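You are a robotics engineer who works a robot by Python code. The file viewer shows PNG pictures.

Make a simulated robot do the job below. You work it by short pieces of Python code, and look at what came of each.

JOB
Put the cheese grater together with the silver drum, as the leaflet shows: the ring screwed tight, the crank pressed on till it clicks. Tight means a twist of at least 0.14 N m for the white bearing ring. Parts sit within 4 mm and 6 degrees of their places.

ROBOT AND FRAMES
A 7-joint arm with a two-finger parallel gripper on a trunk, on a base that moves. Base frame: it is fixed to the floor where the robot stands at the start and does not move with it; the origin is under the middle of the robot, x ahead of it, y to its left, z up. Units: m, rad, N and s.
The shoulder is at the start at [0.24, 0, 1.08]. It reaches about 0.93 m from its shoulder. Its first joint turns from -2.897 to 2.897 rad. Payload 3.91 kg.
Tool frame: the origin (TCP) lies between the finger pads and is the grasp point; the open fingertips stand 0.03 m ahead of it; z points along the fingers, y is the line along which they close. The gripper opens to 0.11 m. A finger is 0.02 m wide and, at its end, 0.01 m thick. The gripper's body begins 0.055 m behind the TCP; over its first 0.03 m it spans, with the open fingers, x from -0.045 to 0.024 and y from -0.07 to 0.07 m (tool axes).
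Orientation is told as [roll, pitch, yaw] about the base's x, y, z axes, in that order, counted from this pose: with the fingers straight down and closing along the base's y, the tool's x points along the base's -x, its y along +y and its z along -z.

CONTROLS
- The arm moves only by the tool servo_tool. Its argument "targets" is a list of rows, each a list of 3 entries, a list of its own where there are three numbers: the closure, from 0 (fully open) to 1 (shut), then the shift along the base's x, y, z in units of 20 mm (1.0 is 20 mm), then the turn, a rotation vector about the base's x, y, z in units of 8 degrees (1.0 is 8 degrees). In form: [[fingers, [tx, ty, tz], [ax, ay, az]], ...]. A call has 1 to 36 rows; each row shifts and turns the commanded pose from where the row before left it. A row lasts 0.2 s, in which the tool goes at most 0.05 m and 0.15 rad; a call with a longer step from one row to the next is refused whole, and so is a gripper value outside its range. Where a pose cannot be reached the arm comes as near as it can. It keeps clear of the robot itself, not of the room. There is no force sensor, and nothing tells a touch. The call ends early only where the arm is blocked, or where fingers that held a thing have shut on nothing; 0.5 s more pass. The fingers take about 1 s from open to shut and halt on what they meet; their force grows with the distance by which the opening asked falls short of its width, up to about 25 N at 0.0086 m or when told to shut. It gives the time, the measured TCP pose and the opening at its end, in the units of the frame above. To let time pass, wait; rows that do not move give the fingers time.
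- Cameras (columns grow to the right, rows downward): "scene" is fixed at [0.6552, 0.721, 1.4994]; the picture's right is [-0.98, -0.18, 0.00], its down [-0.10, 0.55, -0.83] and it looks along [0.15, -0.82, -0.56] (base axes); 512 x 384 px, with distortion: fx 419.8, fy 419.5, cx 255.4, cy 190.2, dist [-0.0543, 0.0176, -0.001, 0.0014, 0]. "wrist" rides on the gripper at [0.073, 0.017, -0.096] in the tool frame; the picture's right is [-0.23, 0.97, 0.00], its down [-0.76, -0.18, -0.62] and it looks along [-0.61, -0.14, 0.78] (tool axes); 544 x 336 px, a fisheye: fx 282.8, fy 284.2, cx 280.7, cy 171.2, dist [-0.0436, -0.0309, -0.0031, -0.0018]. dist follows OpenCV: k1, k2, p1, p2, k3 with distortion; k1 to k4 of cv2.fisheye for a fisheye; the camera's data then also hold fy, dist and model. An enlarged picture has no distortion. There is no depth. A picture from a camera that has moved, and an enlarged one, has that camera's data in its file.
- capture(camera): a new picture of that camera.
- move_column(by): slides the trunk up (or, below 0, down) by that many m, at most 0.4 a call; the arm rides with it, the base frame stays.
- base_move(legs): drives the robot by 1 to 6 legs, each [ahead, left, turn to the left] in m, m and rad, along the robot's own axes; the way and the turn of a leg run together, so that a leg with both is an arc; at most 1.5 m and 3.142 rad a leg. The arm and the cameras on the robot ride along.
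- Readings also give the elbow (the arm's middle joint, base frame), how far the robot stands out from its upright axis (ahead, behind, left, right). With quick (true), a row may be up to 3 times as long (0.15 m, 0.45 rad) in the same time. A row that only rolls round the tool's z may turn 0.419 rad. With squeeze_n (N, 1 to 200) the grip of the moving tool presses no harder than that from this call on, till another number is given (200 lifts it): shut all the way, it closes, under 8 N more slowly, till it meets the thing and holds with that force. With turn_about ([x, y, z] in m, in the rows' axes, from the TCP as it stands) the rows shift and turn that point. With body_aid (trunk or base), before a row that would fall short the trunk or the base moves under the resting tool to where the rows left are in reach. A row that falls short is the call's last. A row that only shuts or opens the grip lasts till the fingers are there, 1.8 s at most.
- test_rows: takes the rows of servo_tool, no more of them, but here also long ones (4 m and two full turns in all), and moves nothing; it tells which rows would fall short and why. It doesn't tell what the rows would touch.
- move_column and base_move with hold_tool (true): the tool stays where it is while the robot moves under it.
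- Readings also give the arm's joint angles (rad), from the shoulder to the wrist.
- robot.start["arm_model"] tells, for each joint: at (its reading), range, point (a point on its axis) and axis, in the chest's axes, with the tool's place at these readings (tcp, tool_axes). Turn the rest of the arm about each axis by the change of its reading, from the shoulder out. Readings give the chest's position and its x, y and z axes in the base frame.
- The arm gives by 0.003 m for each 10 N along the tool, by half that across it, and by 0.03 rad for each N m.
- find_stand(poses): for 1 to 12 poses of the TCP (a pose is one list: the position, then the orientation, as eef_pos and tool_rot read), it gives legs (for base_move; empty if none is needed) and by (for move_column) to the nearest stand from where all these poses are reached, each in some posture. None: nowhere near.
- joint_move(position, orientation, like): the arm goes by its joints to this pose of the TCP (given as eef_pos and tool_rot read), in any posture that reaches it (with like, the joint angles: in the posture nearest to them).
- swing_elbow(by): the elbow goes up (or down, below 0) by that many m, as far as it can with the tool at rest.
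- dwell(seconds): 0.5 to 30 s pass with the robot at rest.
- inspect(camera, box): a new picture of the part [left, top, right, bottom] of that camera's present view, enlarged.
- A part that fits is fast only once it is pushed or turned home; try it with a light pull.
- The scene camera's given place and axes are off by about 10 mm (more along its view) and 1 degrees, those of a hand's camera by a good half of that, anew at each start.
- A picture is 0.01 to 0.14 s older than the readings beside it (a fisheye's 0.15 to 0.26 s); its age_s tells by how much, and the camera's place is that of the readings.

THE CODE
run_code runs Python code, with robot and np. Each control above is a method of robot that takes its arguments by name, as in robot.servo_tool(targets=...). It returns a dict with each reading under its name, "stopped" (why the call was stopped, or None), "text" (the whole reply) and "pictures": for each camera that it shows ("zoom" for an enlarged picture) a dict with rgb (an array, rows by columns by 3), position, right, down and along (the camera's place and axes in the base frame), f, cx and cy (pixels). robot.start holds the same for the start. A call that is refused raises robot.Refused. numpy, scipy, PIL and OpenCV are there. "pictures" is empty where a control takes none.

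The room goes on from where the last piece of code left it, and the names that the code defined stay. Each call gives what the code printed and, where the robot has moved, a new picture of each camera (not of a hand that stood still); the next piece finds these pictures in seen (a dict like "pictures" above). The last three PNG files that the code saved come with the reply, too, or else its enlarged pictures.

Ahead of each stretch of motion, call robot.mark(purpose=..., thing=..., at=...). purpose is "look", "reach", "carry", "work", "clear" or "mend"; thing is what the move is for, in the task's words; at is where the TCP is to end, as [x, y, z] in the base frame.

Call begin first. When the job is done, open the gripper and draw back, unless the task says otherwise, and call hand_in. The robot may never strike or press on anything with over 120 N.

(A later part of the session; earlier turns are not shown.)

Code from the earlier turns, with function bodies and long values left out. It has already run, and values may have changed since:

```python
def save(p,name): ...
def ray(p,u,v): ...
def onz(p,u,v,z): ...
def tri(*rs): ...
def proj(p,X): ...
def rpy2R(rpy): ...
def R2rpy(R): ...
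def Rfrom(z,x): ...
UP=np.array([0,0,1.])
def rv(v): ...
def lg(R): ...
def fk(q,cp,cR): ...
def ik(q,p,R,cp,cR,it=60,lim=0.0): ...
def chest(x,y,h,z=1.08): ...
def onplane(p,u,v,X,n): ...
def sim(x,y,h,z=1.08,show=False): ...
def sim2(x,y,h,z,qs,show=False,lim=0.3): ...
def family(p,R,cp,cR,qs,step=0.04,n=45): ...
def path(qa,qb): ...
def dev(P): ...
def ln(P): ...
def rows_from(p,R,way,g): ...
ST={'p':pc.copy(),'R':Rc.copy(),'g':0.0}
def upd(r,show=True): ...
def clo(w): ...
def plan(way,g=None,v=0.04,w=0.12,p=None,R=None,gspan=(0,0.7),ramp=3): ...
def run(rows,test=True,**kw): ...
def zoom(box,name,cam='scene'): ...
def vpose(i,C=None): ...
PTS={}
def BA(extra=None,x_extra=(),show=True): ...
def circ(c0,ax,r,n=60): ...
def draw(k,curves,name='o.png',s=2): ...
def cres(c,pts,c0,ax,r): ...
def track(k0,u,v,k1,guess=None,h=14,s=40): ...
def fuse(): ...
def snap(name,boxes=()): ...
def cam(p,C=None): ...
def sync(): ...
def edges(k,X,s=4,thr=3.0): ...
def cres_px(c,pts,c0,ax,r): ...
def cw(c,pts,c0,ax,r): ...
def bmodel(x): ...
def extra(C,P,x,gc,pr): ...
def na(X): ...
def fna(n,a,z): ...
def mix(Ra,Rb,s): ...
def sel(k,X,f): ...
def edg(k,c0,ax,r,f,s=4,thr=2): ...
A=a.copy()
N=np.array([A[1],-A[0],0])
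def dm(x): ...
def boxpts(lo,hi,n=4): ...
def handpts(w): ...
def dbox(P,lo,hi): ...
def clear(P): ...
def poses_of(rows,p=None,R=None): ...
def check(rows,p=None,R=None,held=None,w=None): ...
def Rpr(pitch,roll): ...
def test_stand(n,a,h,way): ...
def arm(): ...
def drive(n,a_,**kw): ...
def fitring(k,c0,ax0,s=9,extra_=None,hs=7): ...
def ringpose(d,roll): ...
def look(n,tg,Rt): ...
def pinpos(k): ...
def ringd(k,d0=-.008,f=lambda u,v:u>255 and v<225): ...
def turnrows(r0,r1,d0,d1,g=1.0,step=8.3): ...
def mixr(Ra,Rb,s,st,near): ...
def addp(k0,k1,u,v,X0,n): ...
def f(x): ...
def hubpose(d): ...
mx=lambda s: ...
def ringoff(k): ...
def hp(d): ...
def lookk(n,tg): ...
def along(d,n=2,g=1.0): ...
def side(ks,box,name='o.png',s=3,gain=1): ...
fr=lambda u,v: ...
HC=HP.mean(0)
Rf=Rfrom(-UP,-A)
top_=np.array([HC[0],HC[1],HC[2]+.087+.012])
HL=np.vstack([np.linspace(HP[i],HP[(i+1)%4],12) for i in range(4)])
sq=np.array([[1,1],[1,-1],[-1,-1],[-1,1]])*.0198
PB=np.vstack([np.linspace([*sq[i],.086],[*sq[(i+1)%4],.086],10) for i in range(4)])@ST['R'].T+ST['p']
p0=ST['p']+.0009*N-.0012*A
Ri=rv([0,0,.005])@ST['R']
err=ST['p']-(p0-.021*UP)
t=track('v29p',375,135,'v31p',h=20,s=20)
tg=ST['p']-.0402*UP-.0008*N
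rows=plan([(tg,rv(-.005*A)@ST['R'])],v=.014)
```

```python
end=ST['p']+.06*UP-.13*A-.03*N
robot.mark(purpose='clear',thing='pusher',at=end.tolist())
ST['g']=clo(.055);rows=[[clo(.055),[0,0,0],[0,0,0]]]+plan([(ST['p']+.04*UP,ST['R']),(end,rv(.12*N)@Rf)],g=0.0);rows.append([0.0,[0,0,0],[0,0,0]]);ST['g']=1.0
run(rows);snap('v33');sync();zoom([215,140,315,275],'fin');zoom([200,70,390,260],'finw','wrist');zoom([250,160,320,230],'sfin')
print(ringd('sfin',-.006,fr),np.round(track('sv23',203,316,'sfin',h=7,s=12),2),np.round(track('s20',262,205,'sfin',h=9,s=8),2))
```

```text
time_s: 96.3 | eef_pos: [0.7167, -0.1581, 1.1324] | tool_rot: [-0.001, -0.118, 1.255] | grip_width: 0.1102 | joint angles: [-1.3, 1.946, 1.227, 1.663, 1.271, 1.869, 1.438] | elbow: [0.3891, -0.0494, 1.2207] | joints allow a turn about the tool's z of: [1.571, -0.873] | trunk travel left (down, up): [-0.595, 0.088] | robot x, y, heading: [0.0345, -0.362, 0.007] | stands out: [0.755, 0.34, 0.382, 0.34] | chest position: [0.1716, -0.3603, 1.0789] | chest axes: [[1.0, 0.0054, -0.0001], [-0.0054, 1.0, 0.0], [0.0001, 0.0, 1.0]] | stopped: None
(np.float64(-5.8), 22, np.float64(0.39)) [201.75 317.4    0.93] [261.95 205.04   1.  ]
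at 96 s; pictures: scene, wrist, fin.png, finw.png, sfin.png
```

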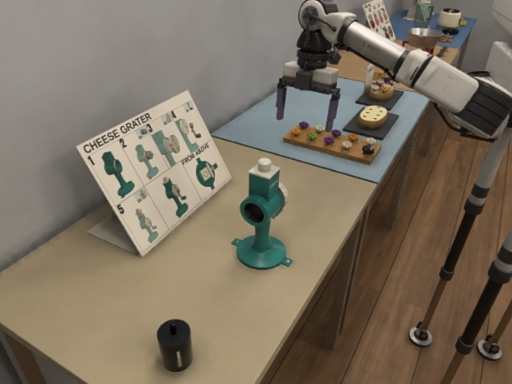

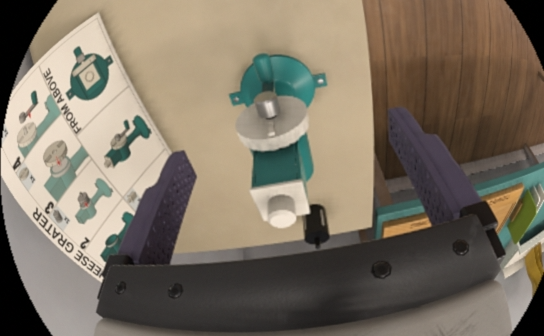

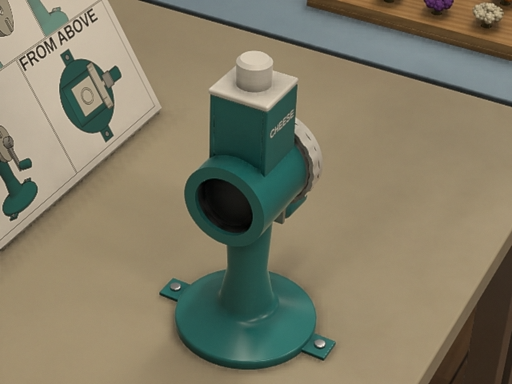

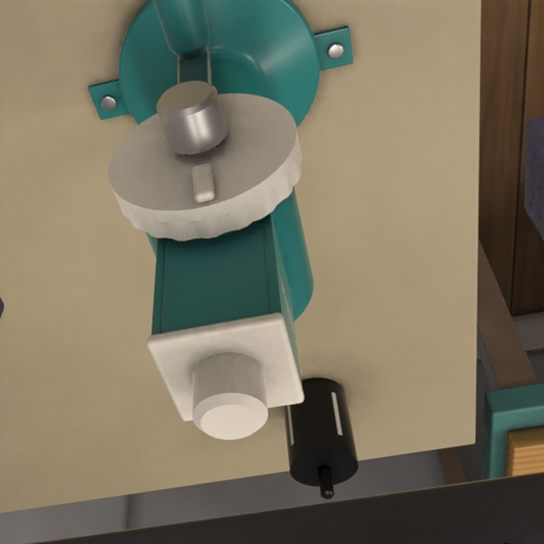

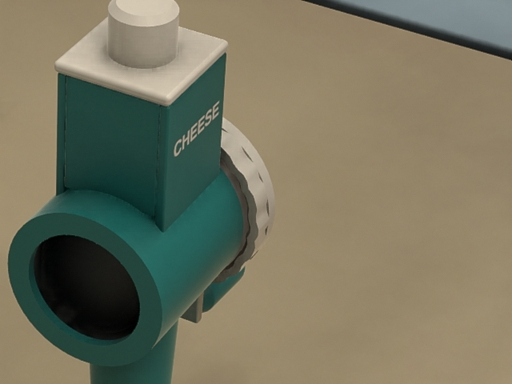

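Request:
hand_in()

```text
Handed in.
```

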